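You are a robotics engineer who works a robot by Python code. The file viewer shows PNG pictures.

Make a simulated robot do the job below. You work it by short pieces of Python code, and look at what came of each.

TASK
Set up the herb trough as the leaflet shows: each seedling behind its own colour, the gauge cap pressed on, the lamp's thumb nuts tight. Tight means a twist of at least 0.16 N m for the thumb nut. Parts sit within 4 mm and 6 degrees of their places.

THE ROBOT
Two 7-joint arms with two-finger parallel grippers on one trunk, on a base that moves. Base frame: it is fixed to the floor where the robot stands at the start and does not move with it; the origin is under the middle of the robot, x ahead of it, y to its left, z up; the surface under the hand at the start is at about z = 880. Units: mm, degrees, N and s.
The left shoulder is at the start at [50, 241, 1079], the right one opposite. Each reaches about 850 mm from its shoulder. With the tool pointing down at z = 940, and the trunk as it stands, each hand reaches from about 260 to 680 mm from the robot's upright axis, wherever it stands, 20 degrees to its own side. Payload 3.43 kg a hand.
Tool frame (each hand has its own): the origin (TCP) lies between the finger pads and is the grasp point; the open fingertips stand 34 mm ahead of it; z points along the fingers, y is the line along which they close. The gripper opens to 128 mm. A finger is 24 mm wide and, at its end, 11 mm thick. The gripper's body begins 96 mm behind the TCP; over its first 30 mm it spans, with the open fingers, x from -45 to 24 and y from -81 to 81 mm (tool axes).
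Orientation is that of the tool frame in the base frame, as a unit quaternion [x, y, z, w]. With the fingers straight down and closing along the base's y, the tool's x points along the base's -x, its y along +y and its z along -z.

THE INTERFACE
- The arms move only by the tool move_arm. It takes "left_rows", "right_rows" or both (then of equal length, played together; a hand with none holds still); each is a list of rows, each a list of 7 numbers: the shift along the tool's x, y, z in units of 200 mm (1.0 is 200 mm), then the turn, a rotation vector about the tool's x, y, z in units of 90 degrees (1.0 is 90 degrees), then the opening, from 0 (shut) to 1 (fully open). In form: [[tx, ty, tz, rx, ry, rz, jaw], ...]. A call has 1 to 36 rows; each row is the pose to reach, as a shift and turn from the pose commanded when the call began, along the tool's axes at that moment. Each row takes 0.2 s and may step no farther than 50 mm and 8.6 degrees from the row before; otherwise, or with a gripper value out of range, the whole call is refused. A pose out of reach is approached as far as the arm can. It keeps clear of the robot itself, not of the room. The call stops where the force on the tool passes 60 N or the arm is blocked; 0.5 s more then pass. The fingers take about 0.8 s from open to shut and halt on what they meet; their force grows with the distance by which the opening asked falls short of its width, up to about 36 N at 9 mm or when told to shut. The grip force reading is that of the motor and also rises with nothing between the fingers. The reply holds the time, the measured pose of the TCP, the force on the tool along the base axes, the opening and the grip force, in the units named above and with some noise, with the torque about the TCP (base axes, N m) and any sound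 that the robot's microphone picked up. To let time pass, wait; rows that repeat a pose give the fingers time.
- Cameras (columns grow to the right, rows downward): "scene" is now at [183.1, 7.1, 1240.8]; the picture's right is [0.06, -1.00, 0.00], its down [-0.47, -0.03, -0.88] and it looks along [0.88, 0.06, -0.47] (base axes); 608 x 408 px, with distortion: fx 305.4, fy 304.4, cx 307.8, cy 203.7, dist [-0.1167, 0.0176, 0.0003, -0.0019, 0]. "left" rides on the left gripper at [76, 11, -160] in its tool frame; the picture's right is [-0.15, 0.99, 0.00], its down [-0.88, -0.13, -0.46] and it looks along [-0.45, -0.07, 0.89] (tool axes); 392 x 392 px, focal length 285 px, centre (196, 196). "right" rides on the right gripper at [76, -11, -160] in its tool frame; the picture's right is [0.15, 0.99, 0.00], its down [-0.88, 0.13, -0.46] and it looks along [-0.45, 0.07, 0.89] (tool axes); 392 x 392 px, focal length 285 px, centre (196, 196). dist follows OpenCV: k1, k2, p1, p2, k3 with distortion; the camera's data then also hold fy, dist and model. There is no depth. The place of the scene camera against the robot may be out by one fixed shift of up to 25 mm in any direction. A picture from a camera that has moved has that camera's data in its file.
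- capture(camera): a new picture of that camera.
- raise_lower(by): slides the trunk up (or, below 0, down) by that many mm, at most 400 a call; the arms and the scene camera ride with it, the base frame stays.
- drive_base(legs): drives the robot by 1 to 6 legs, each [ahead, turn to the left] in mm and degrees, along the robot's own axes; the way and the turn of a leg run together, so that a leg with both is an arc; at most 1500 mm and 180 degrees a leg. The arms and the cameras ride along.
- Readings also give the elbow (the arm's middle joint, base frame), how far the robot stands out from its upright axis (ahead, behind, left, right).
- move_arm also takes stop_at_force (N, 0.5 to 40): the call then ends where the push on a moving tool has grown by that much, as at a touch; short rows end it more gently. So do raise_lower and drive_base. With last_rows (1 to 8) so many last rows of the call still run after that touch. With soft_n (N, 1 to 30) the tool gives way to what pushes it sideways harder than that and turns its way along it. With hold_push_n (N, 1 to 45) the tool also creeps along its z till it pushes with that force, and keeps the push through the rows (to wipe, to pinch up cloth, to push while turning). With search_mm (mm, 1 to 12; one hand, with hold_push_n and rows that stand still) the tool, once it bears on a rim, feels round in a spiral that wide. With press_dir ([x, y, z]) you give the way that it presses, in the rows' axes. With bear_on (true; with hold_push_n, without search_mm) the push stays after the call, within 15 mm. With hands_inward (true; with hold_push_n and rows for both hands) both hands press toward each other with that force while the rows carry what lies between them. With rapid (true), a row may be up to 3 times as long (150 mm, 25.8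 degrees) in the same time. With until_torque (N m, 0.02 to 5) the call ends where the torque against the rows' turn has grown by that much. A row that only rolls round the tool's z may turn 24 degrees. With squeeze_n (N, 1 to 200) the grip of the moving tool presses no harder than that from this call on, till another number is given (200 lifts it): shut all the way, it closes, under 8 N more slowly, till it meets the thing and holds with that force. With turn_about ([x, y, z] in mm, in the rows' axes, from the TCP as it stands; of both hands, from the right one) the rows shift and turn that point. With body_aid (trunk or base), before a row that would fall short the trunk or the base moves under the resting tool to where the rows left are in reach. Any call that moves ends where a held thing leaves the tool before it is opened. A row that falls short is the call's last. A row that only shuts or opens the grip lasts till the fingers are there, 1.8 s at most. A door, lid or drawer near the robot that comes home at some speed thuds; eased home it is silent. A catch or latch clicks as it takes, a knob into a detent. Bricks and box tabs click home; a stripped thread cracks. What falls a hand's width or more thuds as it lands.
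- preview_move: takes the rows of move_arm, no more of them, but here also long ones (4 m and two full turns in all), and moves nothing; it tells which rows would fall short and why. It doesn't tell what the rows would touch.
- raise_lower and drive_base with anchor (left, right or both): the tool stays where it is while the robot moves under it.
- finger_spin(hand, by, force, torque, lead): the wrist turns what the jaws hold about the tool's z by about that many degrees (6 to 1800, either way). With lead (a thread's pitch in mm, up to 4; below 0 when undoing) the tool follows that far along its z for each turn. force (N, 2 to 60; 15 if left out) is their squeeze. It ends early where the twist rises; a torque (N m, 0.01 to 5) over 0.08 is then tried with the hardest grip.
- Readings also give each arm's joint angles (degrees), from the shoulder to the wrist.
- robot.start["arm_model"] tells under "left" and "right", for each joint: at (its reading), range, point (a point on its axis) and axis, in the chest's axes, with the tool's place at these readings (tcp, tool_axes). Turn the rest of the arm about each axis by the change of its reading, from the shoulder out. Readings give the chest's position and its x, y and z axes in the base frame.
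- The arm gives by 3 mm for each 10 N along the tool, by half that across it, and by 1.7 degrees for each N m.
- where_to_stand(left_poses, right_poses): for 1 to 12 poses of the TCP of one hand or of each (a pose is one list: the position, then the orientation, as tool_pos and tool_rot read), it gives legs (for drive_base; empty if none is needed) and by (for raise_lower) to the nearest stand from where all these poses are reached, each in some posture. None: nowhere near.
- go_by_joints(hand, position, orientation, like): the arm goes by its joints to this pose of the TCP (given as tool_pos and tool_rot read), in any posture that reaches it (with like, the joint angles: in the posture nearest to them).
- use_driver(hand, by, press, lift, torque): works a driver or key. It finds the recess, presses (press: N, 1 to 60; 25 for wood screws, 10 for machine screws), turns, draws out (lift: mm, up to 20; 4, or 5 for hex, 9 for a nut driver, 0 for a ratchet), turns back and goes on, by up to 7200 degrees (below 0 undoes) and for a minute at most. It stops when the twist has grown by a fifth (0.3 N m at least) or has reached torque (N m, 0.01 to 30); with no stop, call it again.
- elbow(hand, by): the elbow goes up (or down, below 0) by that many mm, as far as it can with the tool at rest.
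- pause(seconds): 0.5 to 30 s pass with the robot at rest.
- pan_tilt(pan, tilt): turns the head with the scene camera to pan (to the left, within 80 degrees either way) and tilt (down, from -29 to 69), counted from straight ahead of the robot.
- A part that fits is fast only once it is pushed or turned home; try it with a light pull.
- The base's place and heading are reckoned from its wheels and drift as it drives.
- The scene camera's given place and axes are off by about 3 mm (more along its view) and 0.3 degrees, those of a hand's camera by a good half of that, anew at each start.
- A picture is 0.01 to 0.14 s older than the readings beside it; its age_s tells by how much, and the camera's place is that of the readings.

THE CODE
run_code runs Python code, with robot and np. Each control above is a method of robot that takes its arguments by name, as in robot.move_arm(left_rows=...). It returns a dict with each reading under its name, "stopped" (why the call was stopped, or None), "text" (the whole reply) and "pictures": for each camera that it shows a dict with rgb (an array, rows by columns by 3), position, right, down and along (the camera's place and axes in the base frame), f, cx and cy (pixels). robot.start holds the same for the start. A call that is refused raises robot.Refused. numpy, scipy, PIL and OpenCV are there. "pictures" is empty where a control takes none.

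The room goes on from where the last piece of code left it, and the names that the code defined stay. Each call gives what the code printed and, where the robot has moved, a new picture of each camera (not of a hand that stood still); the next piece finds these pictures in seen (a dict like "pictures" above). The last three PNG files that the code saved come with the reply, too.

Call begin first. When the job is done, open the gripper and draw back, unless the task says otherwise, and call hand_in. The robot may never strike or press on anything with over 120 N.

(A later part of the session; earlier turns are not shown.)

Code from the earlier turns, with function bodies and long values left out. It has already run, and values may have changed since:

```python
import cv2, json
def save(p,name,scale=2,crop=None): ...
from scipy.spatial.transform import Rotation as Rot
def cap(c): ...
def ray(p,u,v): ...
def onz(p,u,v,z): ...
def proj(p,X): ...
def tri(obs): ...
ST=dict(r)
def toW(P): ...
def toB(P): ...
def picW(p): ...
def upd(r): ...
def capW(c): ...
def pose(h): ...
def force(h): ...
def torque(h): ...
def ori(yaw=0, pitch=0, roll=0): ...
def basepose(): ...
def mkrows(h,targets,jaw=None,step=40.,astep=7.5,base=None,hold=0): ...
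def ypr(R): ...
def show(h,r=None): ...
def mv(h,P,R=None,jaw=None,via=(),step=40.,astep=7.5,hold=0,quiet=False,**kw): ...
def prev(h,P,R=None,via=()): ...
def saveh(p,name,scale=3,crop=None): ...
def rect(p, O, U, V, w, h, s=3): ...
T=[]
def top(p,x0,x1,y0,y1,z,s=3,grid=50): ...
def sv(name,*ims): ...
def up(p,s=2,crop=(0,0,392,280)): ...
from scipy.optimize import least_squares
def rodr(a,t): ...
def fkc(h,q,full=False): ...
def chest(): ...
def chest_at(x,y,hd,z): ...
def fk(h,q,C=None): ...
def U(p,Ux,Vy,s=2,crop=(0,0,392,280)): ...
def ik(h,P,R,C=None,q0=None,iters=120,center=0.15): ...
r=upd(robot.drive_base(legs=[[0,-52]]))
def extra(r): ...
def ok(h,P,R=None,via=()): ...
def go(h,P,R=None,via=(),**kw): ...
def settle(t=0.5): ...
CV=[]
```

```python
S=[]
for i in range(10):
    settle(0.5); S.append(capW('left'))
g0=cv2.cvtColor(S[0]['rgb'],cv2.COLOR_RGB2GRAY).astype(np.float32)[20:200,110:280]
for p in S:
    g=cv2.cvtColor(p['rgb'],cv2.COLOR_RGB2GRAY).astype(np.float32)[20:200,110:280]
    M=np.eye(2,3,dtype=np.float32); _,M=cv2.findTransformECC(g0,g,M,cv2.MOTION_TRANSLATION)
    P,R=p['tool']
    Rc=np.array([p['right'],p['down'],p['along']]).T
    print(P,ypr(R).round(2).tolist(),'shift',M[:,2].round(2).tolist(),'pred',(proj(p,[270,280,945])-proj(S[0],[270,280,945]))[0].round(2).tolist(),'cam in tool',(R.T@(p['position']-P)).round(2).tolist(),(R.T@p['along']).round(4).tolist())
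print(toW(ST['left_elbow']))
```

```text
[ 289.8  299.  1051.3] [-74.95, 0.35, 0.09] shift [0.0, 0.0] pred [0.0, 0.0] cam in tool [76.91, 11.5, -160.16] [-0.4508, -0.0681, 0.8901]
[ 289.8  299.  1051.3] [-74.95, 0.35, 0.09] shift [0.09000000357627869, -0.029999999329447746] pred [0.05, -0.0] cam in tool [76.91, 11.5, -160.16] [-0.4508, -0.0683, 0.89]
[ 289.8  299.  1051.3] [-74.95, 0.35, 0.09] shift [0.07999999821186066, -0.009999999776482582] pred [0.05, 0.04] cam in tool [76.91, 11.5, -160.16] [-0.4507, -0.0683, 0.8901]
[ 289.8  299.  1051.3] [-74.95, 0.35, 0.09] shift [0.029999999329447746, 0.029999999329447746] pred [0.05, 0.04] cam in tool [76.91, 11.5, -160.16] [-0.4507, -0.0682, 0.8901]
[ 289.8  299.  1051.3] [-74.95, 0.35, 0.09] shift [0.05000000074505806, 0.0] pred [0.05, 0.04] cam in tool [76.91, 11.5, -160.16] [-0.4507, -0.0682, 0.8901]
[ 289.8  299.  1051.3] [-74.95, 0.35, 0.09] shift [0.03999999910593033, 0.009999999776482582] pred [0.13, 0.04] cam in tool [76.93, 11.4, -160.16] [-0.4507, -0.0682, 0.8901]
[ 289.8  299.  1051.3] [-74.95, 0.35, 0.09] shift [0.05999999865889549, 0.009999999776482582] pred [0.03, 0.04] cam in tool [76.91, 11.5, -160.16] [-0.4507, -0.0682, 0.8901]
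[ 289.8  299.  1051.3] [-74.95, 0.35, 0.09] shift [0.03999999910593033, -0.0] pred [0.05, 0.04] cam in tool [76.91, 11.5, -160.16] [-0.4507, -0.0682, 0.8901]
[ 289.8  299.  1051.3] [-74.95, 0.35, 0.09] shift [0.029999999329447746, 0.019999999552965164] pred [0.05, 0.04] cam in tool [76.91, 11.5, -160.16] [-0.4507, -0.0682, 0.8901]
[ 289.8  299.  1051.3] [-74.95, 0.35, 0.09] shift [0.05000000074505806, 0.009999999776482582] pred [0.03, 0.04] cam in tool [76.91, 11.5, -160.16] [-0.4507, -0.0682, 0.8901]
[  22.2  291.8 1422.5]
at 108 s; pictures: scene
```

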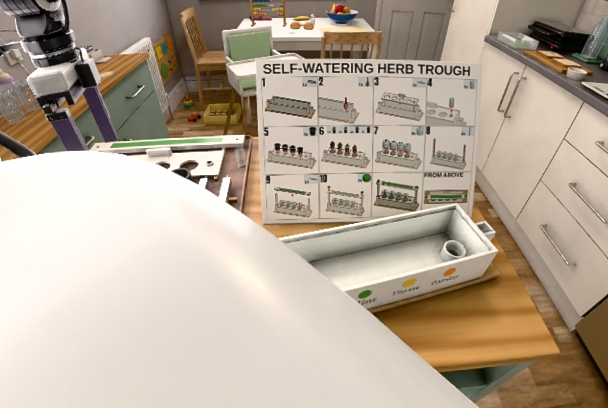

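```python
allL=T+CV+S[:1]
offs=[];rots=[]
def camR(p): 
    M=np.array([p['right'],p['down'],p['along']]).T; u,_,vt=np.linalg.svd(M); return u@vt
for p in allL:
    P,R=p['tool']; offs.append(R.T@(p['position']-P)); rots.append(Rot.from_matrix(R.T@camR(p)))
offs=np.array(offs); mR=Rot.concatenate(rots).mean()
print(offs.mean(0).round(2).tolist(),offs.std(0).round(2).tolist(),mR.as_matrix().T.round(4).tolist())
print([np.degrees((mR.inv()*r).magnitude()).round(2) for r in rots])
for p in CV:
    R=camR(p)@mR.as_matrix().T; print((p['position']-R@[76,11,-160]).round(2).tolist(),ypr(R).round(2).tolist(),p['tool'][0])
from scipy.ndimage import map_coordinates, gaussian_filter
def circ(c,r,n=72,R=np.eye(3),a0=0,a1=360):
    t=np.radians(np.linspace(a0,a1,n,endpoint=(a1-a0<360))); return np.array(c,float)+r*(np.stack([np.cos(t),np.sin(t),0*t],1)@R.T)
def overlay(p,curves,s=3,crop=(0,0,392,280),flip=True,col=(255,0,0),dots=()):
    im=p['rgb'][crop[1]:crop[3],crop[0]:crop[2]]; im=cv2.resize(im,None,fx=s,fy=s,interpolation=cv2.INTER_CUBIC)
    for c in curves:
        uv=(proj(p,c)-crop[:2]+0.5)*s-0.5
        if len(uv)==1: cv2.drawMarker(im,tuple(int(round(x)) for x in uv[0]),col,cv2.MARKER_CROSS,9,1)
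        else: cv2.polylines(im,[np.round(uv*16).astype(np.int32)],False,col,1,cv2.LINE_AA,4)
    for uv in dots:
        q=(np.array(uv)-crop[:2]+0.5)*s-0.5; cv2.circle(im,tuple(int(round(x*16)) for x in q),16,(0,255,255),-1,cv2.LINE_AA,4)
    return im[::-1,::-1].copy() if flip else im
ob={'cupA':[247.5,342.9,936],'cupB':[321.2,360,936],'cupC':[283.7,212.3,936],'cupD':[344.6,205,936]}
hl=[[417.6+3.5*i,415.9-67.2*i,902] for i in range(4)]
cs=[circ(c,24) for c in ob.values()]+[circ(c,19.5) for c in hl]+[circ([268.8,280.3,947],17)]
sv('a.png',overlay(CV[1],cs,2),overlay(CV[4],cs,2))
```

```text
[75.87, 11.63, -160.32] [1.0, 0.65, 0.75] [[-0.1472, 0.9891, 0.0], [-0.8804, -0.131, -0.4557], [-0.4507, -0.0671, 0.8901]]
[np.float64(0.05), np.float64(0.12), np.float64(0.14), np.float64(0.13), np.float64(0.14), np.float64(0.09), np.float64(0.21), np.float64(0.19), np.float64(0.24), np.float64(0.11), np.float64(0.06)]
[288.37, 230.94, 1049.15] [60.19, -0.16, 0.2] [ 289.2  230.3 1048. ]
[288.97, 280.29, 1050.82] [104.9, 0.08, -0.09] [ 289.6  280.3 1051.5]
[289.31, 299.85, 1050.9] [150.14, 0.22, -0.02] [ 291.9  299.6 1049.7]
[289.34, 300.2, 1050.76] [-165.0, -0.2, -0.15] [ 289.2  300.3 1050.4]
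[289.22, 300.34, 1049.39] [-120.02, -0.03, 0.36] [ 289.3  301.5 1048.7]
[289.81, 299.98, 1051.55] [-74.94, 0.34, 0.04] [ 289.8  299.1 1051.4]
at 108 s; pictures: a.png
```

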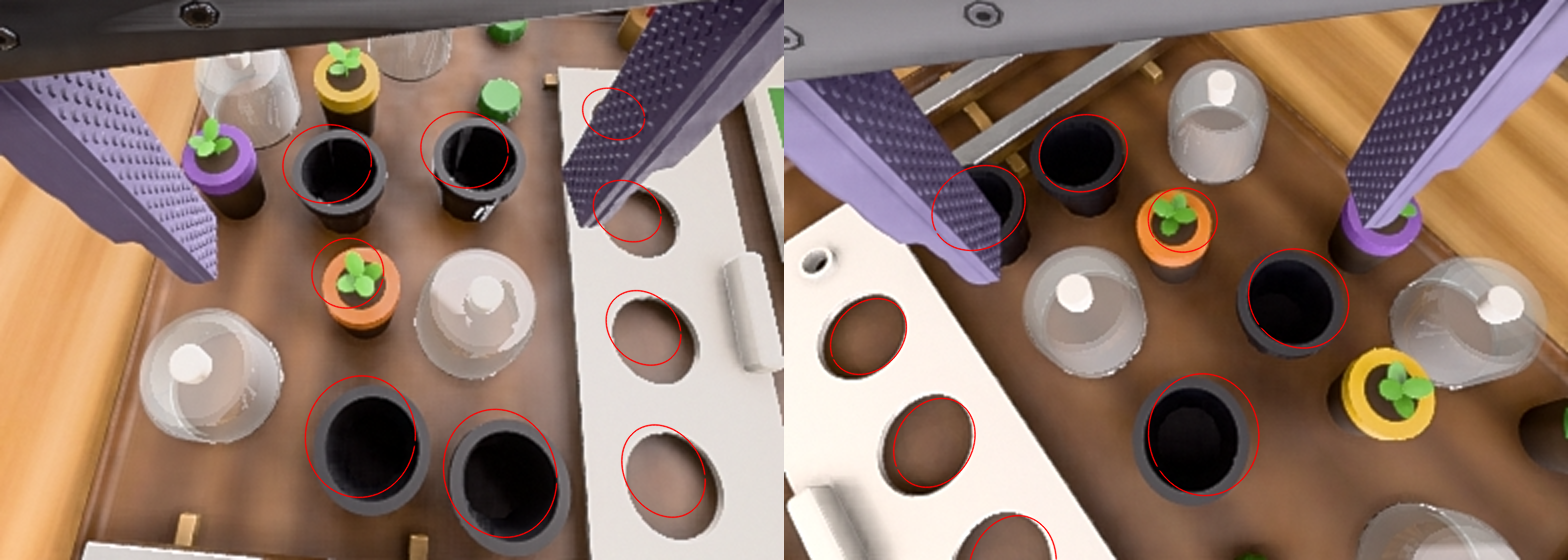

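```python
def nomR(sg):
    al=np.array([-0.452,-0.067*sg,0.8895]); al/=np.linalg.norm(al)
    rt=np.array([-0.067*sg,0.452,0.]); rt/=np.linalg.norm(rt)
    return np.array([rt,np.cross(al,rt),al]).T
CAMR={'left':nomR(1),'right':nomR(-1)}; CAMP={'left':np.array([76,11.26,-160.]),'right':np.array([76,-11.26,-160.])}
def toolof(p):
    h=p['cam']; g=p.get('given',p); R=camR(g)@CAMR[h].T; return g['position']-R@CAMP[h],R
def fine(h):
    return toolof(capW(h))
go('left',[290,300,1050],ori(195,0),quiet=True)
go('left',[290,300,1050],ori(110,0),quiet=True)
for P,R in [([290,240,1040],ori(90,-25)),([290,270,1020],ori(90,25)),([320,270,1030],ori(90,0,-25)),([290,260,1130],ori(90,0)),([300,280,1010],ori(90,0)),([330,260,1040],ori(20,20))]:
    try:
        go('left',P,R); settle(); CV.append(capW('left')); print(ST['left_joint angles'],toW(ST['left_elbow']))
    except RuntimeError as e: print(e)
sv('a.png',*[up(p,1.3) for p in CV[6:9]]);sv('b.png',*[up(p,1.3) for p in CV[9:]])
```

```text
left P [ 293.   239.4 1039.5] ypr [ 90.  -24.7   0.3] F [ 1.6  0.2 -0.2] T [0.01, 0.05, 0.0] w 127.9 gf 0.0 | stop: None
[72.2, 132.2, -76.9, 95.0, -54.4, 82.3, -75.6] [  -3.7  403.1 1254.6]
left P [ 288.4  270.  1018.3] ypr [90.5 24.8 -0.2] F [0.  0.5 0.7] T [0.0, 0.0, 0.02] w 127.9 gf 0.0 | stop: None
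[42.8, 124.8, -59.4, 111.5, -87.8, 89.0, -44.0] [  64.7  352.4 1319.3]
left P [ 320.3  270.8 1030.5] ypr [ 90.2  -0.1 -25.2] F [-0.3  0.2 -0.8] T [0.01, -0.03, 0.0] w 127.9 gf 0.1 | stop: None
[66.3, 141.8, -76.0, 118.8, -88.6, 59.0, -54.8] [ -47.2  404.2 1290.1]
left P [ 289.2  258.9 1129.7] ypr [89.6 -0.4  0.2] F [0.2 0.4 0.2] T [-0.0, 0.02, 0.0] w 127.9 gf 0.0 | stop: None
[50.5, 133.7, -50.5, 96.2, -62.8, 95.2, -65.3] [  14.3  370.6 1329. ]
left P [ 300.7  280.2 1011.4] ypr [90.4  0.1 -0.1] F [ 0.2 -0.5  0.4] T [-0.01, -0.03, 0.02] w 127.9 gf 0.0 | stop: None
[57.1, 130.2, -72.1, 100.6, -71.2, 78.5, -65.9] [  23.   381.5 1299.7]
left P [ 330.2  260.8 1039.5] ypr [19.3 20.   0.1] F [-0.4 -0.3 -0.2] T [0.0, 0.0, 0.0] w 127.9 gf 0.1 | stop: None
[60.1, 134.1, -68.2, 114.5, -88.9, 70.4, -121.0] [  -2.7  386.8 1303.1]
at 126 s; pictures: scene, left, a.png, b.png
```

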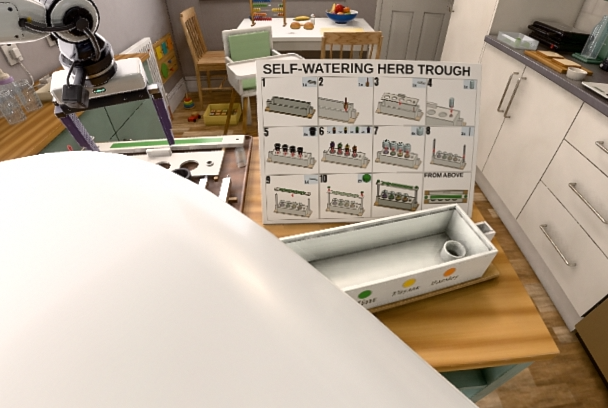

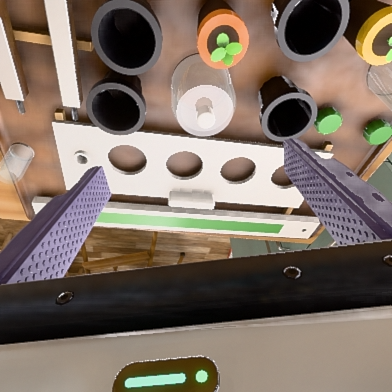

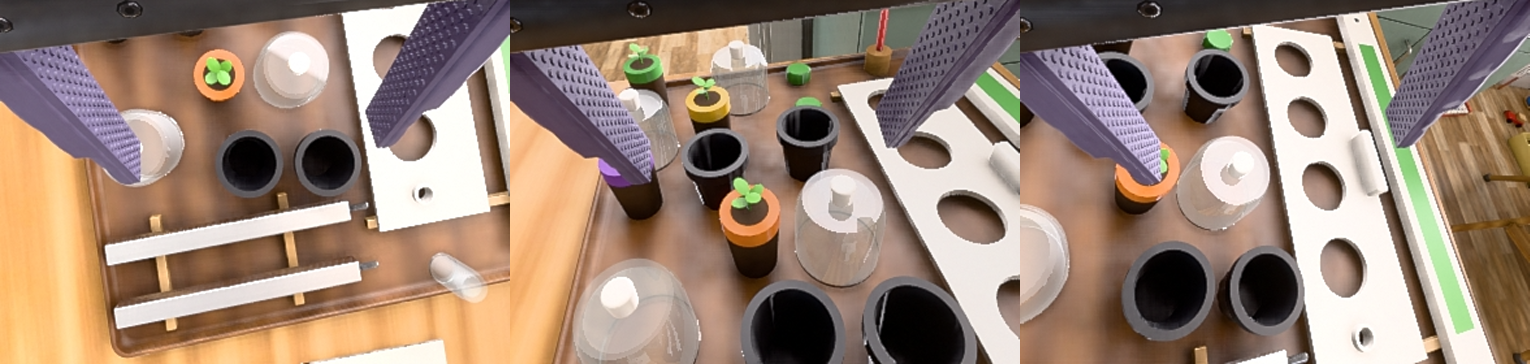

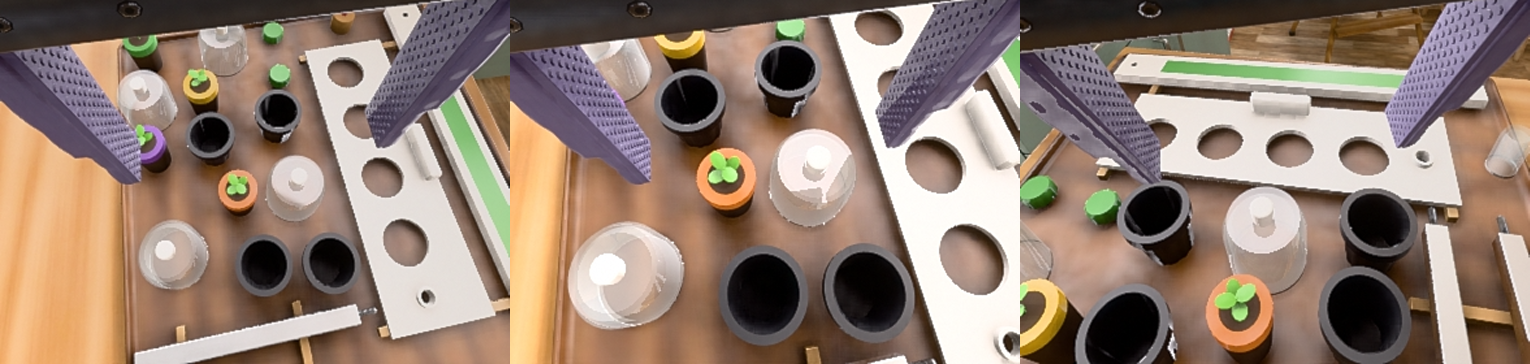

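```python
MASK={}
m=np.ones((392,392),np.uint8)
cv2.fillPoly(m,[np.array([[0,252],[45,200],[55,192],[70,190],[88,163],[106,163],[114,195],[68,276],[330,242],[282,172],[281,136],[300,135],[325,156],[338,156],[392,206],[392,392],[0,392]],np.int32)],0)
MASK['left']=m
m=np.ones((392,392),np.uint8)
cv2.fillPoly(m,[np.array([[0,200],[54,156],[68,156],[92,136],[110,136],[110,172],[62,243],[324,277],[278,195],[286,163],[304,163],[324,190],[338,192],[392,250],[392,392],[0,392]],np.int32)],0)
MASK['right']=m
def chan(p,kind):
    key='_'+kind
    if key not in p:
        im=p['rgb'].astype(np.float32)
        if kind=='g': a=im.mean(2)
        elif kind=='b': a=im[...,2]
        elif kind=='sat': a=im.max(2)-im.min(2)
        elif kind=='r': a=im[...,0]
        elif kind=='gr': a=im[...,1]-im[...,0]
        elif kind=='rg': a=im[...,0]-im[...,1]
        elif kind=='rb': a=im[...,0]-im[...,2]
        p[key]=gaussian_filter(a,0.6)
    return p[key]
def findedge(p,X,Nrm,pol,w=4,kind='g',thr=3,mask=True):
    # X points on the model edge, Nrm 3D direction across it; pol=+1: brighter toward +Nrm, 0: any
    uv=proj(p,X); T_=np.gradient(uv,axis=0); n=np.stack([-T_[:,1],T_[:,0]],1); n/=np.linalg.norm(n,axis=1)[:,None]+1e-9
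    d=proj(p,X+0.5*Nrm)-uv; n*=np.sign((d*n).sum(1)+1e-12)[:,None]
    s=np.arange(-w-1,w+1.01,0.25); Q=uv[:,None]+s[None,:,None]*n[:,None]
    I=map_coordinates(chan(p,kind),[Q[...,1],Q[...,0]],order=3,mode='nearest',prefilter=True)
    G=(I[:,4:]-I[:,:-4]); sg=s[2:-2]; G=G*pol if pol else np.abs(G)
    k=G.argmax(1); good=(k>0)&(k<G.shape[1]-1); k=k.clip(1,G.shape[1]-2); i=np.arange(len(k))
    a,b,c=G[i,k-1],G[i,k],G[i,k+1]; off=sg[k]+0.25*0.5*(a-c)/(a-2*b+c-1e-9)
    E=uv+off[:,None]*n; H,W_=p['rgb'].shape[:2]
    good&=(b>thr)&(E[:,0]>2)&(E[:,0]<W_-3)&(E[:,1]>2)&(E[:,1]<H-3)&(((X-p['position'])@p['along'])>0)
    M=mask if isinstance(mask,np.ndarray) else (MASK.get(p['cam']) if mask else None)
    if M is not None: good&=M[E[:,1].round().astype(int).clip(0,H-1),E[:,0].round().astype(int).clip(0,W_-1)]>0
    return E,n,good
def corr(p,x):
    g=p.get('given',p); q=dict(p); q['given']={k:g[k] for k in('position','right','down','along','f')}
    Rg=camR(g); R=Rg@Rot.from_rotvec(np.radians(x[3:6])).as_matrix()
    q['position']=g['position']+Rg@x[:3]; q['right'],q['down'],q['along']=R.T
    if len(x)>6: q['f']=g['f']+x[6]
    return q
def fit(model,x0,ws=(6,4,2.5,2),prior=None,verbose=True,fs=0.4):
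    # model(x) -> list of (pic,X,Nrm,pol,kind,thr[,mask])
    x=np.array(x0,float); x00=x.copy()
    for w in ws:
        obs=[findedge(e[0],e[1],e[2],e[3],w,e[4],e[5],*e[6:]) for e in model(x)]
        def res(x,parts=False):
            o=[((proj(e[0],e[1])-E)*n).sum(1)[g] for e,(E,n,g) in zip(model(x),obs)]
            if parts: return o
            return np.concatenate(o+([(x-x00)/np.array(prior)] if prior is not None else []))
        r=least_squares(res,x,loss='cauchy',f_scale=max(fs,w/6),x_scale='jac',max_nfev=25); x=r.x
    e=np.concatenate(res(x,True))
    if verbose: print('n',len(e),'med',np.median(np.abs(e)).round(2),'inl',(np.abs(e)<0.8).mean().round(2))
    fit.obs=obs; fit.parts=res(x,True)
    return x
def cE(p,c,r,pol,kind='g',thr=4,n=60,R=np.eye(3),a0=0,a1=360,mask=True):
    X=circ(c,r,n,R,a0,a1); return (p,X,(X-c)/r,pol,kind,thr,mask)
c0=np.array(list(ob.values()))+[7,-7,0]
def m_cal(x):
    o=[]
    for p in CV:
        q=corr(p,x[:7])
        for i in range(4): o.append(cE(q,x[8+3*i:11+3*i],x[7],1))
    return o
for p in CV: chan(p,'g')
x=fit(m_cal,np.r_[np.zeros(7),20,c0.ravel()],ws=(6,5,4,3,2),prior=[10,10,10,1,1,1,0.05]+[50]*13)
print(x[:8].round(2).tolist(),x[8:].reshape(4,3))
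print([np.abs(np.concatenate(fit.parts[4*i:4*i+4])).mean().round(2) for i in range(len(CV))])
XC=x
cs=[circ(c,x[7]) for c in x[8:].reshape(4,3)]
sv('a.png',overlay(corr(CV[1],x[:7]),cs,2),overlay(corr(CV[4],x[:7]),cs,2))
```

```text
n 2514 med 0.36 inl 0.8
[2.3, 2.2, 1.86, 0.17, -0.15, 0.23, -4.01, 20.5] [[252.8 341.  936.6]
 [328.7 357.8 935.7]
 [287.4 208.3 936.7]
 [347.9 200.3 935.7]]
[np.float64(0.31), np.float64(0.46), np.float64(0.64), np.float64(0.3), np.float64(0.4), np.float64(0.51), np.float64(0.66), np.float64(1.12), np.float64(0.58), np.float64(0.19), np.float64(0.46), np.float64(0.25)]
at 126 s; pictures: a.png
```

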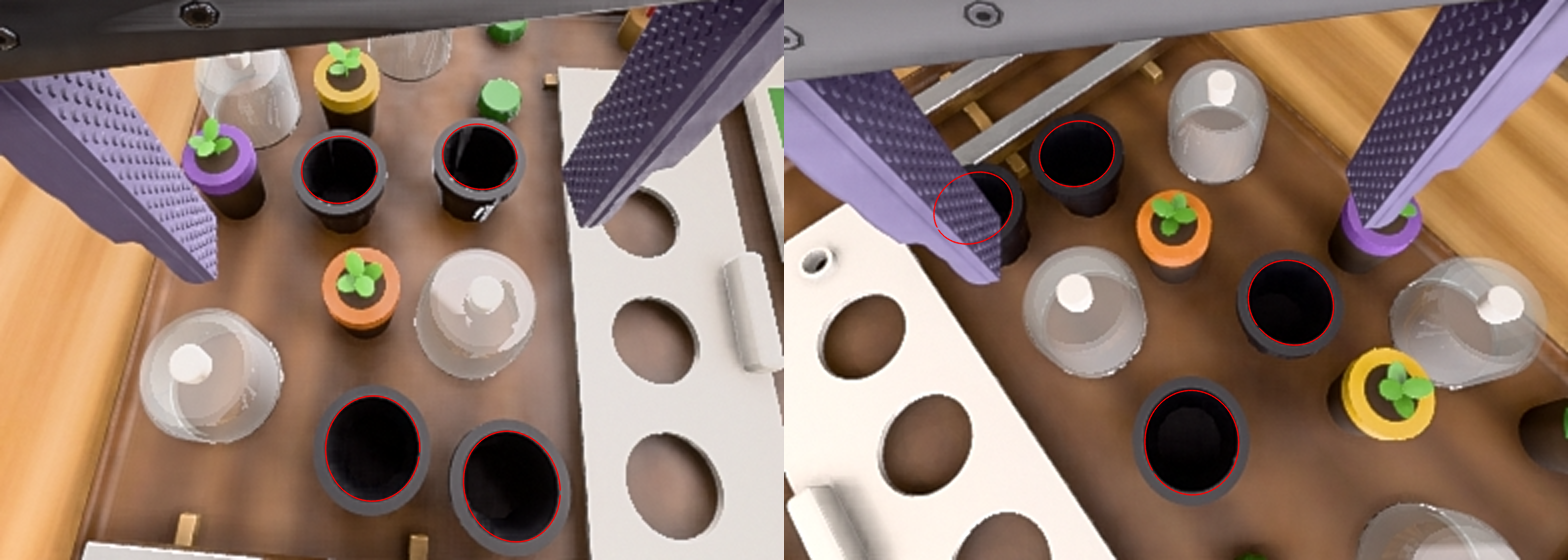

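```python
def fit(model,x0,ws=(6,4,2.5,2),prior=None,verbose=True,fs=0.4,xp=None):
    x=np.array(x0,float); x00=x.copy() if xp is None else np.array(xp,float)
    for w in ws:
        obs=[findedge(e[0],e[1],e[2],e[3],w,e[4],e[5],*e[6:]) for e in model(x)]
        c=max(fs,w/6)
        def parts(x): return [((proj(e[0],e[1])-E)*n).sum(1)[g] for e,(E,n,g) in zip(model(x),obs)]
        def res(x):
            e=np.concatenate(parts(x)); e=np.sign(e)*c*np.sqrt(np.log1p((e/c)**2))
            return np.r_[e,(x-x00)/np.array(prior)] if prior is not None else e
        r=least_squares(res,x,x_scale='jac',max_nfev=15); x=r.x
    fit.obs=obs; fit.parts=parts(x); e=np.concatenate(fit.parts)
    fit.med=np.median(np.abs(e)); fit.inl=(np.abs(e)<0.8).mean(); fit.n=len(e)
    if verbose: print('n',len(e),'med',fit.med.round(2),'inl',fit.inl.round(2))
    return x
def shifted(p,d):
    q=dict(p); q['position']=p['position']+d; return q
def m_cal2(x):
    o=[]
    for k,p in enumerate(CV):
        q=shifted(corr(p,x[:7]),x[20+3*k:23+3*k])
        for i in range(4): o.append(cE(q,x[8+3*i:11+3*i],x[7],1,n=40))
    return o
x0=np.r_[XC,np.zeros(3*len(CV))]; x0[6]=0; xp=x0.copy(); xp[:7]=0
for fp in (0.01,5):
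    x=fit(m_cal2,x0,ws=(3,2),prior=[2,2,2,.2,.2,.2,fp]+[50]*13+[1.0]*3*len(CV),xp=xp)
    print(x[:8].round(2).tolist(),x[8:20].reshape(4,3)); print(x[20:].reshape(-1,3).T.round(1))
    print([float(np.abs(np.concatenate(fit.parts[4*i:4*i+4])).mean().round(2)) for i in range(len(CV))])
    if fp<1: XC2=x
```

```text
n 1686 med 0.11 inl 0.98
[1.91, 0.74, -0.26, -0.09, -0.02, 0.07, -0.0, 20.34] [[252.8 340.5 936.8]
 [328.  357.  936.9]
 [287.6 208.8 936.9]
 [347.4 201.3 936.9]]
[[-0.2  0.2  0.7 -0.5  0.1  0.2  0.1 -0.2  0.3  0.1 -0.3 -0.5]
 [ 0.1  0.3 -0.4 -0.3  0.5 -0.7 -0.5 -0.9  1.3 -0.6  1.   0.3]
 [ 0.1  0.9 -0.4 -0.2  0.3  0.1  0.3 -0.7 -0.  -0.4 -0.3  0.4]]
[0.23, 0.16, 0.13, 0.12, 0.13, 0.16, 0.08, 0.19, 0.21, 0.19, 0.15, 0.14]
n 1687 med 0.11 inl 0.98
[1.9, 0.78, -0.11, -0.09, -0.03, 0.07, -0.55, 20.37] [[252.8 340.7 936.7]
 [328.1 357.1 936.8]
 [287.6 208.7 936.8]
 [347.5 201.1 936.7]]
[[-0.2  0.2  0.7 -0.5  0.1  0.2  0.1 -0.2  0.3  0.1 -0.3 -0.4]
 [ 0.1  0.3 -0.3 -0.3  0.5 -0.7 -0.6 -0.9  1.3 -0.5  1.   0.3]
 [ 0.1  0.9 -0.4 -0.2  0.3  0.1  0.2 -0.7 -0.  -0.4 -0.3  0.4]]
[0.24, 0.17, 0.13, 0.12, 0.13, 0.16, 0.08, 0.2, 0.22, 0.19, 0.15, 0.14]
at 126 s; pictures: none, as the robot has not moved
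```

```python
CAL={'left':XC2[:6].copy(),'right':np.zeros(6)}
def shot(h,wait=0.0):
    if wait: settle(max(0.5,wait))
    p=capW(h)
    for k in('g',): chan(p,k)
    if h!='scene':
        p=corr(p,CAL[h]); p['tool']=toolof(p); p['w']=ST[h+'_grip_width']
    return p
CVc=[corr(p,CAL['left']) for p in CV]
go('left',[350,400,1050],ori(50,20)); F1=shot('left',.5)
go('left',[400,430,1030],ori(85,20)); F2=shot('left',.5)
print(ST['left_joint angles'])
sv('a.png',up(F1),up(F2))
```

```text
left P [ 350.8  399.4 1049. ] ypr [50.  19.5 -0.2] F [ 0.2 -1.2 -1.2] T [-0.0, 0.01, 0.0] w 127.9 gf 0.1 | stop: None
left P [ 399.6  430.2 1029.6] ypr [85.1 20.1  0.4] F [ 0.6 -0.4 -0.1] T [0.03, -0.01, 0.01] w 127.9 gf 0.0 | stop: None
[47.8, 116.2, -67.0, 65.9, -88.0, 83.4, -88.5]
at 130 s; pictures: scene, left, a.png
```

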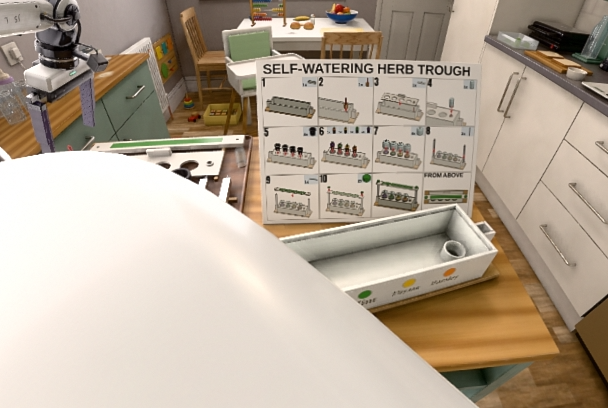

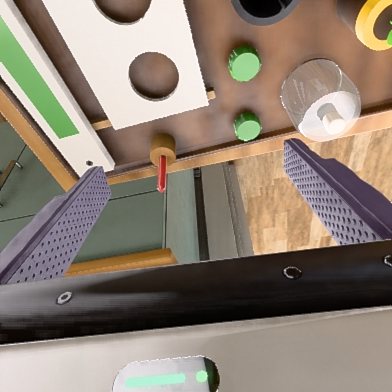

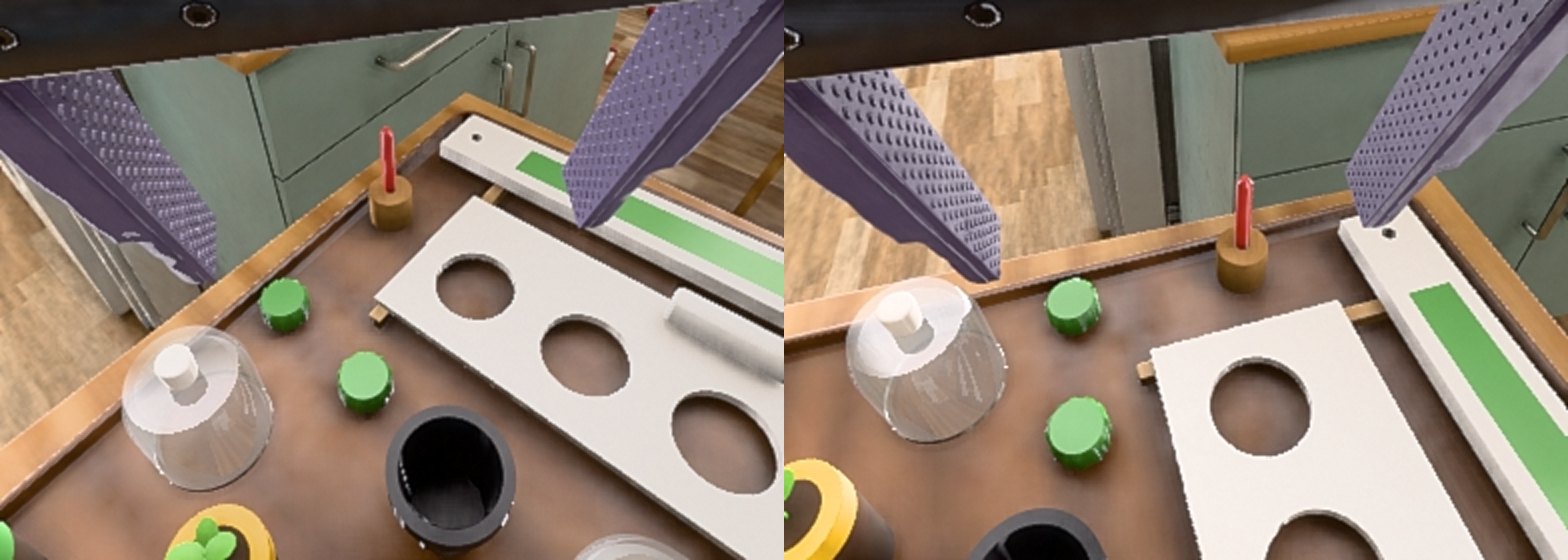

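```python
print('tip',*tri([U(F1,387,127),U(F2,1245,176)]),'corktop',*tri([U(F1,390,189),U(F2,1243,247)]))
print('nut1',*tri([U(F1,285,299),U(F2,1072,301)]),'nut2',*tri([U(F1,364,376),U(F2,1078,425)]),'dome',*tri([U(F1,171,361),U(F2,895,308)]))
print('lampholeL',*tri([U(F1,477,138),U(F2,1389,234)]),'hole1',*tri([U(F1,475,286),U(F2,1260,406)]))
go('left',[280,200,1090],ori(45,0))
go('left',[180,-100,1090],ori(-10,0),via=[([210,50,1090],ori(20,0))]); print(ST['left_joint angles'],toW(ST['left_elbow']))
TV=[shot('left',.5)]
go('left',[170,-230,1080],ori(-10,0)); TV.append(shot('left',.5)); print(ST['left_joint angles'],toW(ST['left_elbow']))
go('left',[150,-270,1060],ori(-60,0)); TV.append(shot('left',.5)); print(ST['left_joint angles'],toW(ST['left_elbow']))
sv('a.png',up(TV[0]),up(TV[1]));sv('b.png',up(TV[2],3))
```

```text
tip [442.4 491.6 965.7] [0.3, 0.3] corktop [443.2 492.8 911.9] [1.1, 1.1]
nut1 [347.9 488.3 902.3] [0.2, 0.2] nut2 [344.3 422.9 901.4] [0.2, 0.2] dome [279.4 468.1 953.6] [0.8, 0.8]
lampholeL [525.1 483.2 906.7] [0.3, 0.3] hole1 [425.7 412.6 898.9] [0.6, 0.6]
left P [ 279.7  199.7 1093.1] ypr [44.8  0.2 -0.4] F [0.2 0.4 0.6] T [-0.02, -0.0, -0.01] w 127.9 gf 0.0 | stop: None
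left P [ 177.9  -98.8 1091. ] ypr [-9.8 -0.1 -0.1] F [-1.4  0.2 -0.2] T [-0.02, -0.0, -0.02] w 127.9 gf 0.1 | stop: None
[-18.8, 125.7, 28.4, 115.8, -57.1, 80.5, -100.0] [ 161.3  198.1 1365.2]
left P [ 171.1 -229.9 1079.9] ypr [-10.3  -0.2  -0.1] F [-0.7  0.1 -0.2] T [0.01, -0.01, -0.01] w 127.9 gf 0.1 | stop: None
[-45.4, 142.4, 49.2, 95.7, -56.4, 78.6, -96.1] [ 175.6   66.1 1363.3]
left P [ 151.1 -269.4 1060.6] ypr [-60.4  -0.2   0.3] F [0.8 0.1 0.6] T [0.01, -0.03, -0.03] w 127.9 gf 0.0 | stop: None
[-54.4, 147.2, 57.5, 91.2, -60.5, 79.8, -140.9] [ 176.4   24.3 1340.5]
at 140 s; pictures: scene, left, a.png, b.png
```

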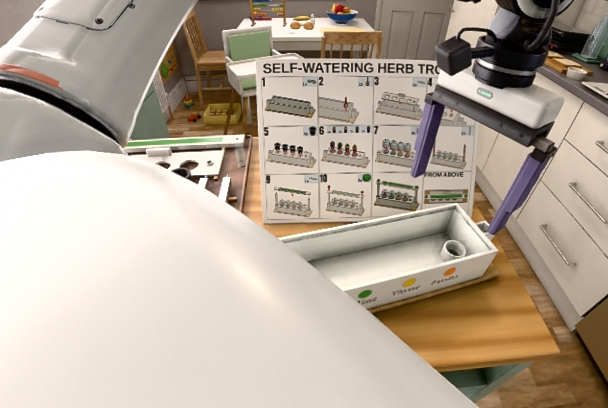

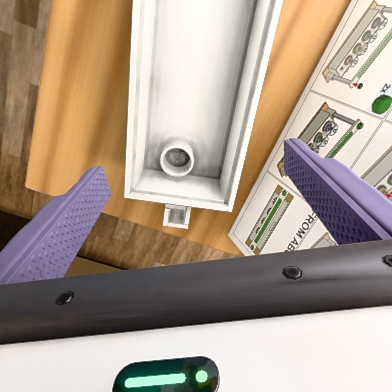

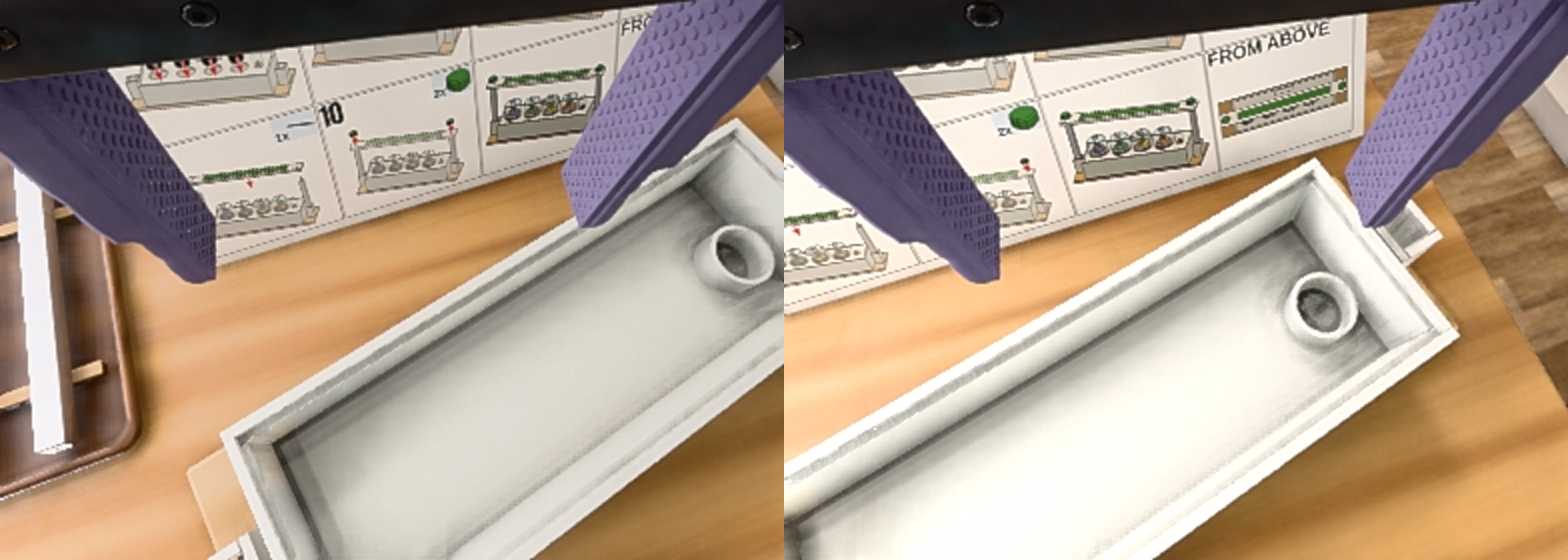

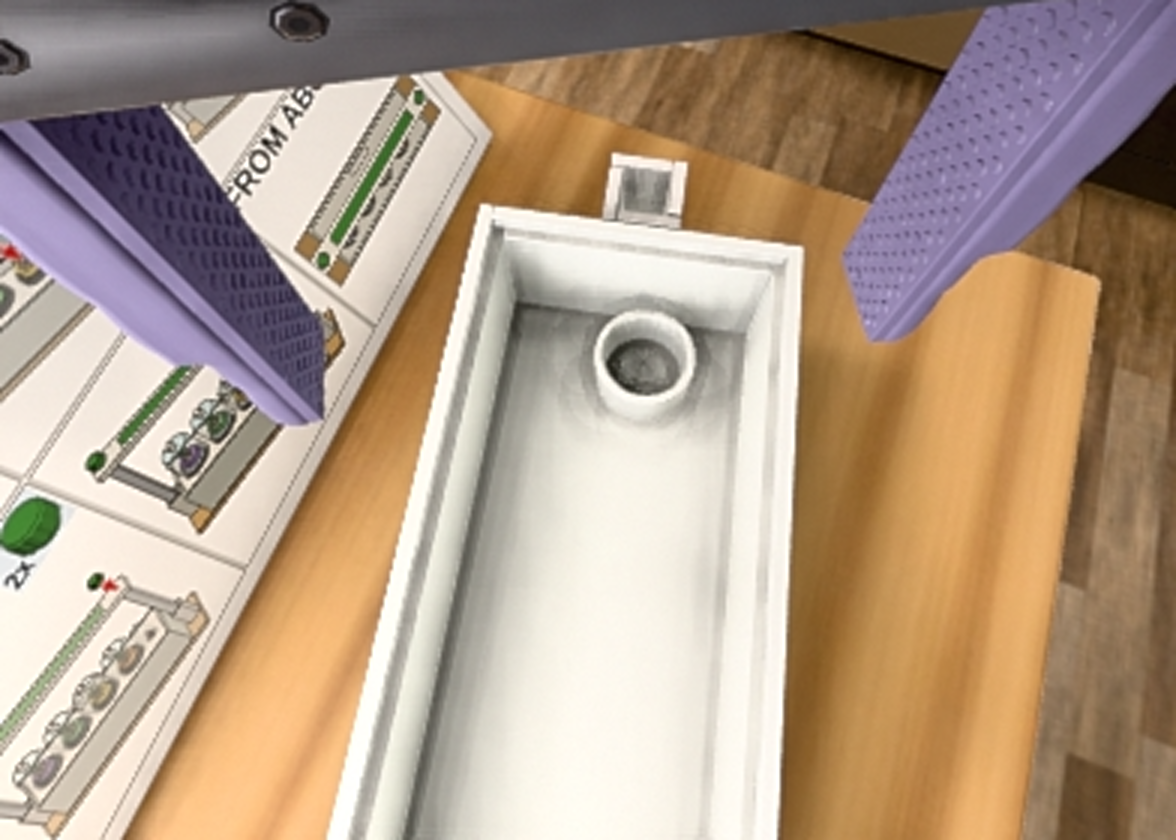

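```python
def info(h='left'): print('  q',ST[h+'_joint angles'],'elbow',toW(ST[h+'_elbow']))
go('left',[150,-270,1060],ori(40,0)); TV.append(shot('left',.5)); info()
go('left',[130,-230,1070],ori(103,0)); TV.append(shot('left',.5)); info()
go('left',[110,-80,1070],ori(103,0)); TV.append(shot('left',.5)); info()
sv('a.png',up(TV[3]),up(TV[4]));sv('b.png',up(TV[5],3))
```

```text
left P [ 150.1 -271.4 1060.7] ypr [40.2  0.1  0.1] F [-0.   0.3  0.1] T [-0.03, -0.0, 0.02] w 127.9 gf 0.0 | stop: None
  q [-54.4, 147.3, 57.3, 91.2, -60.4, 79.5, -41.0] elbow [ 176.4   24.3 1340.5]
left P [ 130.1 -228.4 1068.7] ypr [103.4  -0.5   0.1] F [-0.3  0.2 -0.1] T [-0.01, -0.0, -0.01] w 127.9 gf 0.1 | stop: None
  q [-45.4, 143.1, 51.6, 102.8, -57.5, 76.2, 25.3] elbow [ 173.8   62.9 1364.3]
left P [ 108.2  -81.4 1070.2] ypr [102.6  -0.2  -0.1] F [-0.1  0.4  0.5] T [0.02, -0.03, 0.02] w 127.9 gf 0.1 | stop: None
  q [-28.0, 116.6, 45.8, 130.8, -62.8, 85.8, 30.9] elbow [ 183.4  209.4 1318.6]
at 148 s; pictures: scene, left, a.png, b.png
```

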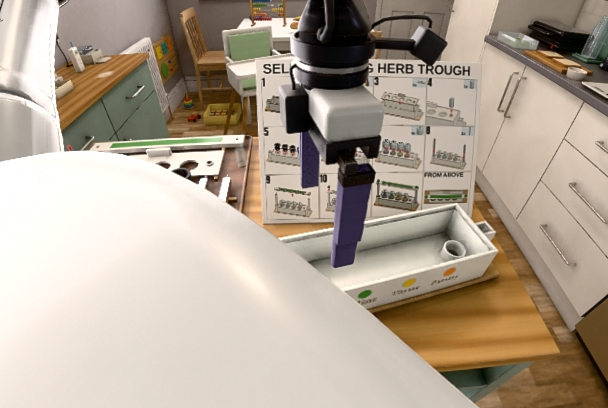

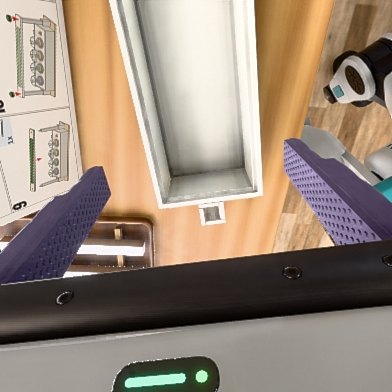

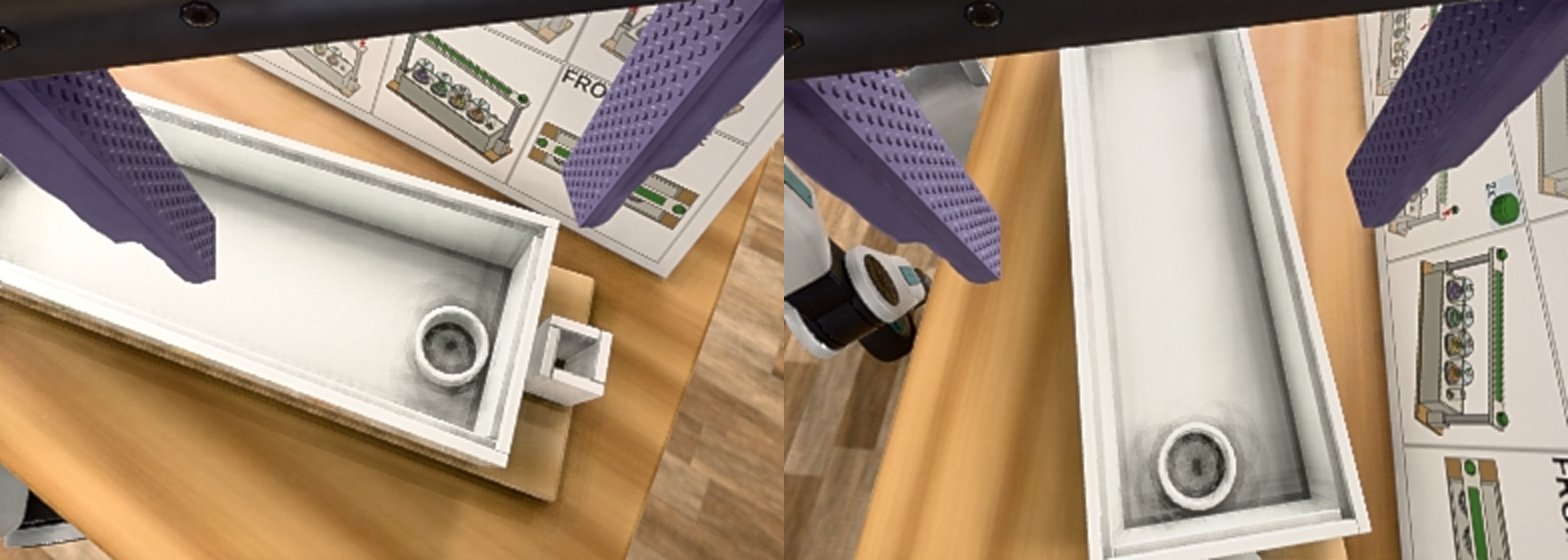

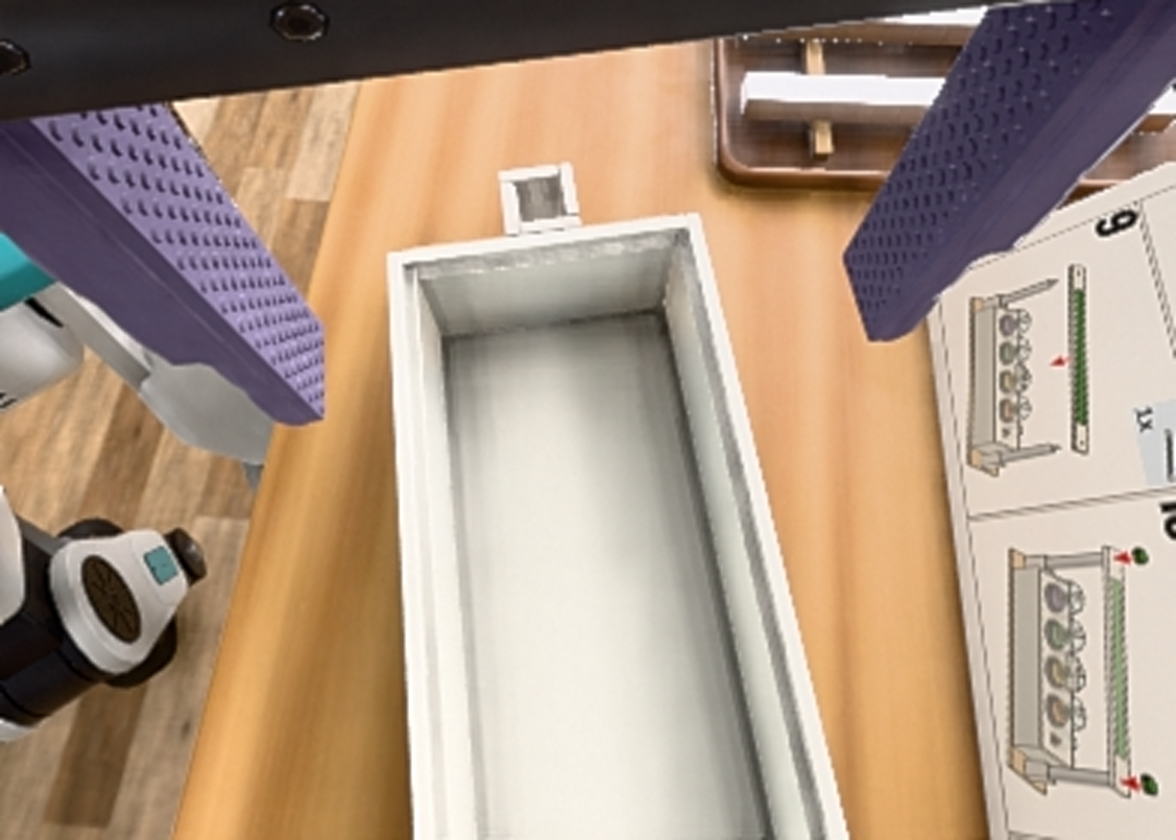

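```python
tp={
'BR':[U(TV[0],736,118),U(TV[1],1314,157),U(TV[2],481,204,3),U(TV[3],558,217),U(TV[4],1371,532)],
'FR':[U(TV[1],1459,336),U(TV[2],803,247,3),U(TV[3],507,467)],
'BL':[U(TV[0],220,433),U(TV[5],698,213,3)],
'ring':[U(TV[0],744,253),U(TV[1],1326,304),U(TV[2],645,356,3),U(TV[3],452,344),U(TV[4],1197,466)],
'sockR_BR':[U(TV[1],1413,200),U(TV[2],611,154,3),U(TV[3],612,332)],
'sockR_FR':[U(TV[1],1442,235),U(TV[2],688,162,3),U(TV[3],603,386)],
'floorBR':[U(TV[0],691,183),U(TV[1],1293,220),U(TV[2],515,303,3),U(TV[3],510,268),U(TV[4],1311,498)],
}
TP={}
for n,o in tp.items(): TP[n],e=tri(o); print(n,TP[n],e)
z=TP['BR'][2]; FL=onz(*U(TV[5],387,253,3),z); print('FL',FL)
zs=TP['sockR_BR'][2]; print(onz(*U(TV[5],499,171,3),zs),onz(*U(TV[5],570,163,3),zs))
def seg(p,A,B,N,pol,kind='g',thr=4,n=None,mask=True,trim=2):
    A=np.array(A,float);B=np.array(B,float);L=np.linalg.norm(B-A); n=n or 40
    t=np.linspace(trim/L,1-trim/L,n)[:,None]; X=A+(B-A)*t
    return (p,X,np.tile(np.array(N,float),(n,1)),pol,kind,thr,mask)
def frame(x,y,a,z=0):
    R=Rot.from_euler('z',a,degrees=True).as_matrix(); return lambda P: np.array(P,float)@R.T+[x,y,z], R
def rectE(p,F,R,hx,hy,z,pol,kind,thr=4,cx=0,cy=0,sides='FBLR',n=40,mask=True):
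    o=[]
    for s,A,B,N in (('F',[-hx,-hy],[-hx,hy],[-1,0,0]),('B',[hx,-hy],[hx,hy],[1,0,0]),('L',[-hx,hy],[hx,hy],[0,1,0]),('R',[-hx,-hy],[hx,-hy],[0,-1,0])):
        if s in sides: o.append(seg(p,F([A[0]+cx,A[1]+cy,z]),F([B[0]+cx,B[1]+cy,z]),R@N,pol,kind,thr,n=n,mask=mask))
    return o
def silh(es):
    # keep only top edges whose outer wall faces away from the camera
    return [e for e in es if (e[0]['position']-e[1][0])@e[2][0]<-1]
cen=(TP['BR']+FL)/2; d=TP['BL']-TP['BR']; a0=np.degrees(np.arctan2(d[1],d[0]))-90; print(cen,a0,np.linalg.norm(d),np.linalg.norm(TP['BR']-TP['FR']))
def m_tr(x):
    F,R=frame(x[0],x[1],x[2]); o=[]
    for k,p in enumerate(TV): o+=silh(rectE(shifted(p,x[6+3*k:9+3*k]),F,R,x[4],x[5],x[3],-1,'b',8))
    return o
for p in TV: chan(p,'b')
x=fit(m_tr,np.r_[cen[:2],a0,cen[2],np.linalg.norm(TP['BR']-TP['FR'])/2,np.linalg.norm(d)/2,np.zeros(18)],ws=(4,3,2),prior=[20]*6+[0.6]*18); print(x[:6].round(2).tolist(),x[6:].reshape(-1,3).T)
XT=x
```

```text
BR [ 213.2 -324.1  965.3] [1.3, 0.2, 1.5, 1.7, 1.0]
FR [ 104.7 -348.2  966.9] [0.8, 0.5, 0.9]
BL [140.   -3.4 968. ] [0.1, 0.1]
ring [ 144.1 -308.2  925.1] [0.2, 0.5, 0.6, 0.7, 1.0]
sockR_BR [ 177.8 -366.4  958.1] [2.8, 1.5, 1.4]
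sockR_FR [ 152.4 -369.6  962.6] [1.1, 1.2, 2.1]
floorBR [ 201.1 -317.   906.5] [1.8, 1.1, 0.3, 1.6, 1.6]
FL [ 32.3 -26.1 965.3]
[ 66.   15.  958.1] [ 92.5  20.6 958.1]
[ 122.7 -175.1  965.3] 12.850145840620144 328.9678474979977 111.10100975168662
n 470 med 0.12 inl 1.0
[122.68, -175.42, 12.66, 965.31, 55.6, 165.28] [[-0.   0.1  0.5 -0.2 -0.4  0.1]
 [-0.  -0.2  0.8 -0.5  0.4 -0.5]
 [ 0.7 -0.2 -0.1 -0.1 -0.1 -0.2]]
at 148 s; pictures: none, as the robot has not moved
```

```python
TVs=[shifted(p,XT[6+3*k:9+3*k]) for k,p in enumerate(TV)]
TR=XT[:4].copy()
def TF(P): return frame(*TR[:3])[0](P)
def TI(P): F,R=frame(*TR[:3]); return (np.array(P,float)-[TR[0],TR[1],0])@R
def m_ring(x):
    o=[]
    for p in TVs[:5]: o+= [cE(p,x[:3],x[3],1,'g',4),cE(p,x[:3],x[4],-1,'g',4)]
    return o
x=fit(m_ring,np.r_[TP['ring'],15.5,18.5],ws=(2,1.5)); print(x,TI(x[:3])); RING=TI(x[:3])
def trect(p,u0,u1,v0,v1,z,s=4,fr=None):
    F,R=fr or frame(*TR[:3]); im=rect(p,F([u1,v1,z]),-R[:,1],-R[:,0],v1-v0,u1-u0,s)
    for u in range(int(np.ceil(u0/10))*10,int(u1)+1,10):
        y=int((u1-u)*s); cv2.line(im,(0,y),(8,y),(0,0,255),1); cv2.putText(im,str(u),(9,y+4),0,0.35,(0,0,255),1)
    for v in range(int(np.ceil(v0/10))*10,int(v1)+1,10):
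        xx=int((v1-v)*s); cv2.line(im,(xx,0),(xx,8),(0,0,255),1); cv2.putText(im,str(v),(xx-12,18),0,0.33,(0,0,255),1)
    return im
sv('a.png',trect(TVs[5],-70,70,100,210,965.3,4.5),trect(TVs[2],-70,70,-210,-100,965.3,4.5),trect(TVs[3],-70,70,-210,-100,965.3,4.5))
# deck
def m_deck(x):
    F,R=frame(x[0],x[1],x[2]); o=[]
    for k,p in enumerate(DV):
        q=shifted(p,x[10+3*k:13+3*k])
        o+=silh(rectE(q,F,R,x[4],x[5],x[3],-1,'b',8))
        for i in range(4):
            c=F([x[6],x[7]-i*x[8],x[3]]); d=p['position']-c; a=np.degrees(np.arctan2(d[1],d[0]))
            o.append(cE(q,c,x[9],1,'b',8,24,a0=a-80,a1=a+80))
    return o
DV=[CVc[i] for i in (0,1,2,4,5,6,8,9,11)]+[F1,F2]
for p in DV: chan(p,'b')
x=fit(m_deck,np.r_[439,294,1.8,899,49,158,-9,118,67,21,np.zeros(3*len(DV))],ws=(6,5,3,2),prior=[20]*10+[0.6]*3*len(DV)); print(x[:10].round(2).tolist()); XD=x
F,R=frame(*x[:3]); cs=[F([[-x[4],-x[5],x[3]],[x[4],-x[5],x[3]],[x[4],x[5],x[3]],[-x[4],x[5],x[3]],[-x[4],-x[5],x[3]]])]+[circ(F([x[6],x[7]-i*x[8],x[3]]),x[9]) for i in range(4)]
sv('b.png',overlay(CVc[9],cs,2),overlay(CVc[11],cs,2))
```

```text
n 546 med 0.22 inl 0.89
[ 144.4 -307.4  924.5   15.    18.5] [  -7.7 -133.5  924.5]
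n 1205 med 0.13 inl 1.0
[438.47, 293.63, 1.78, 901.44, 48.85, 160.09, -9.42, 119.81, 67.96, 22.57]
at 148 s; pictures: a.png, b.png
```

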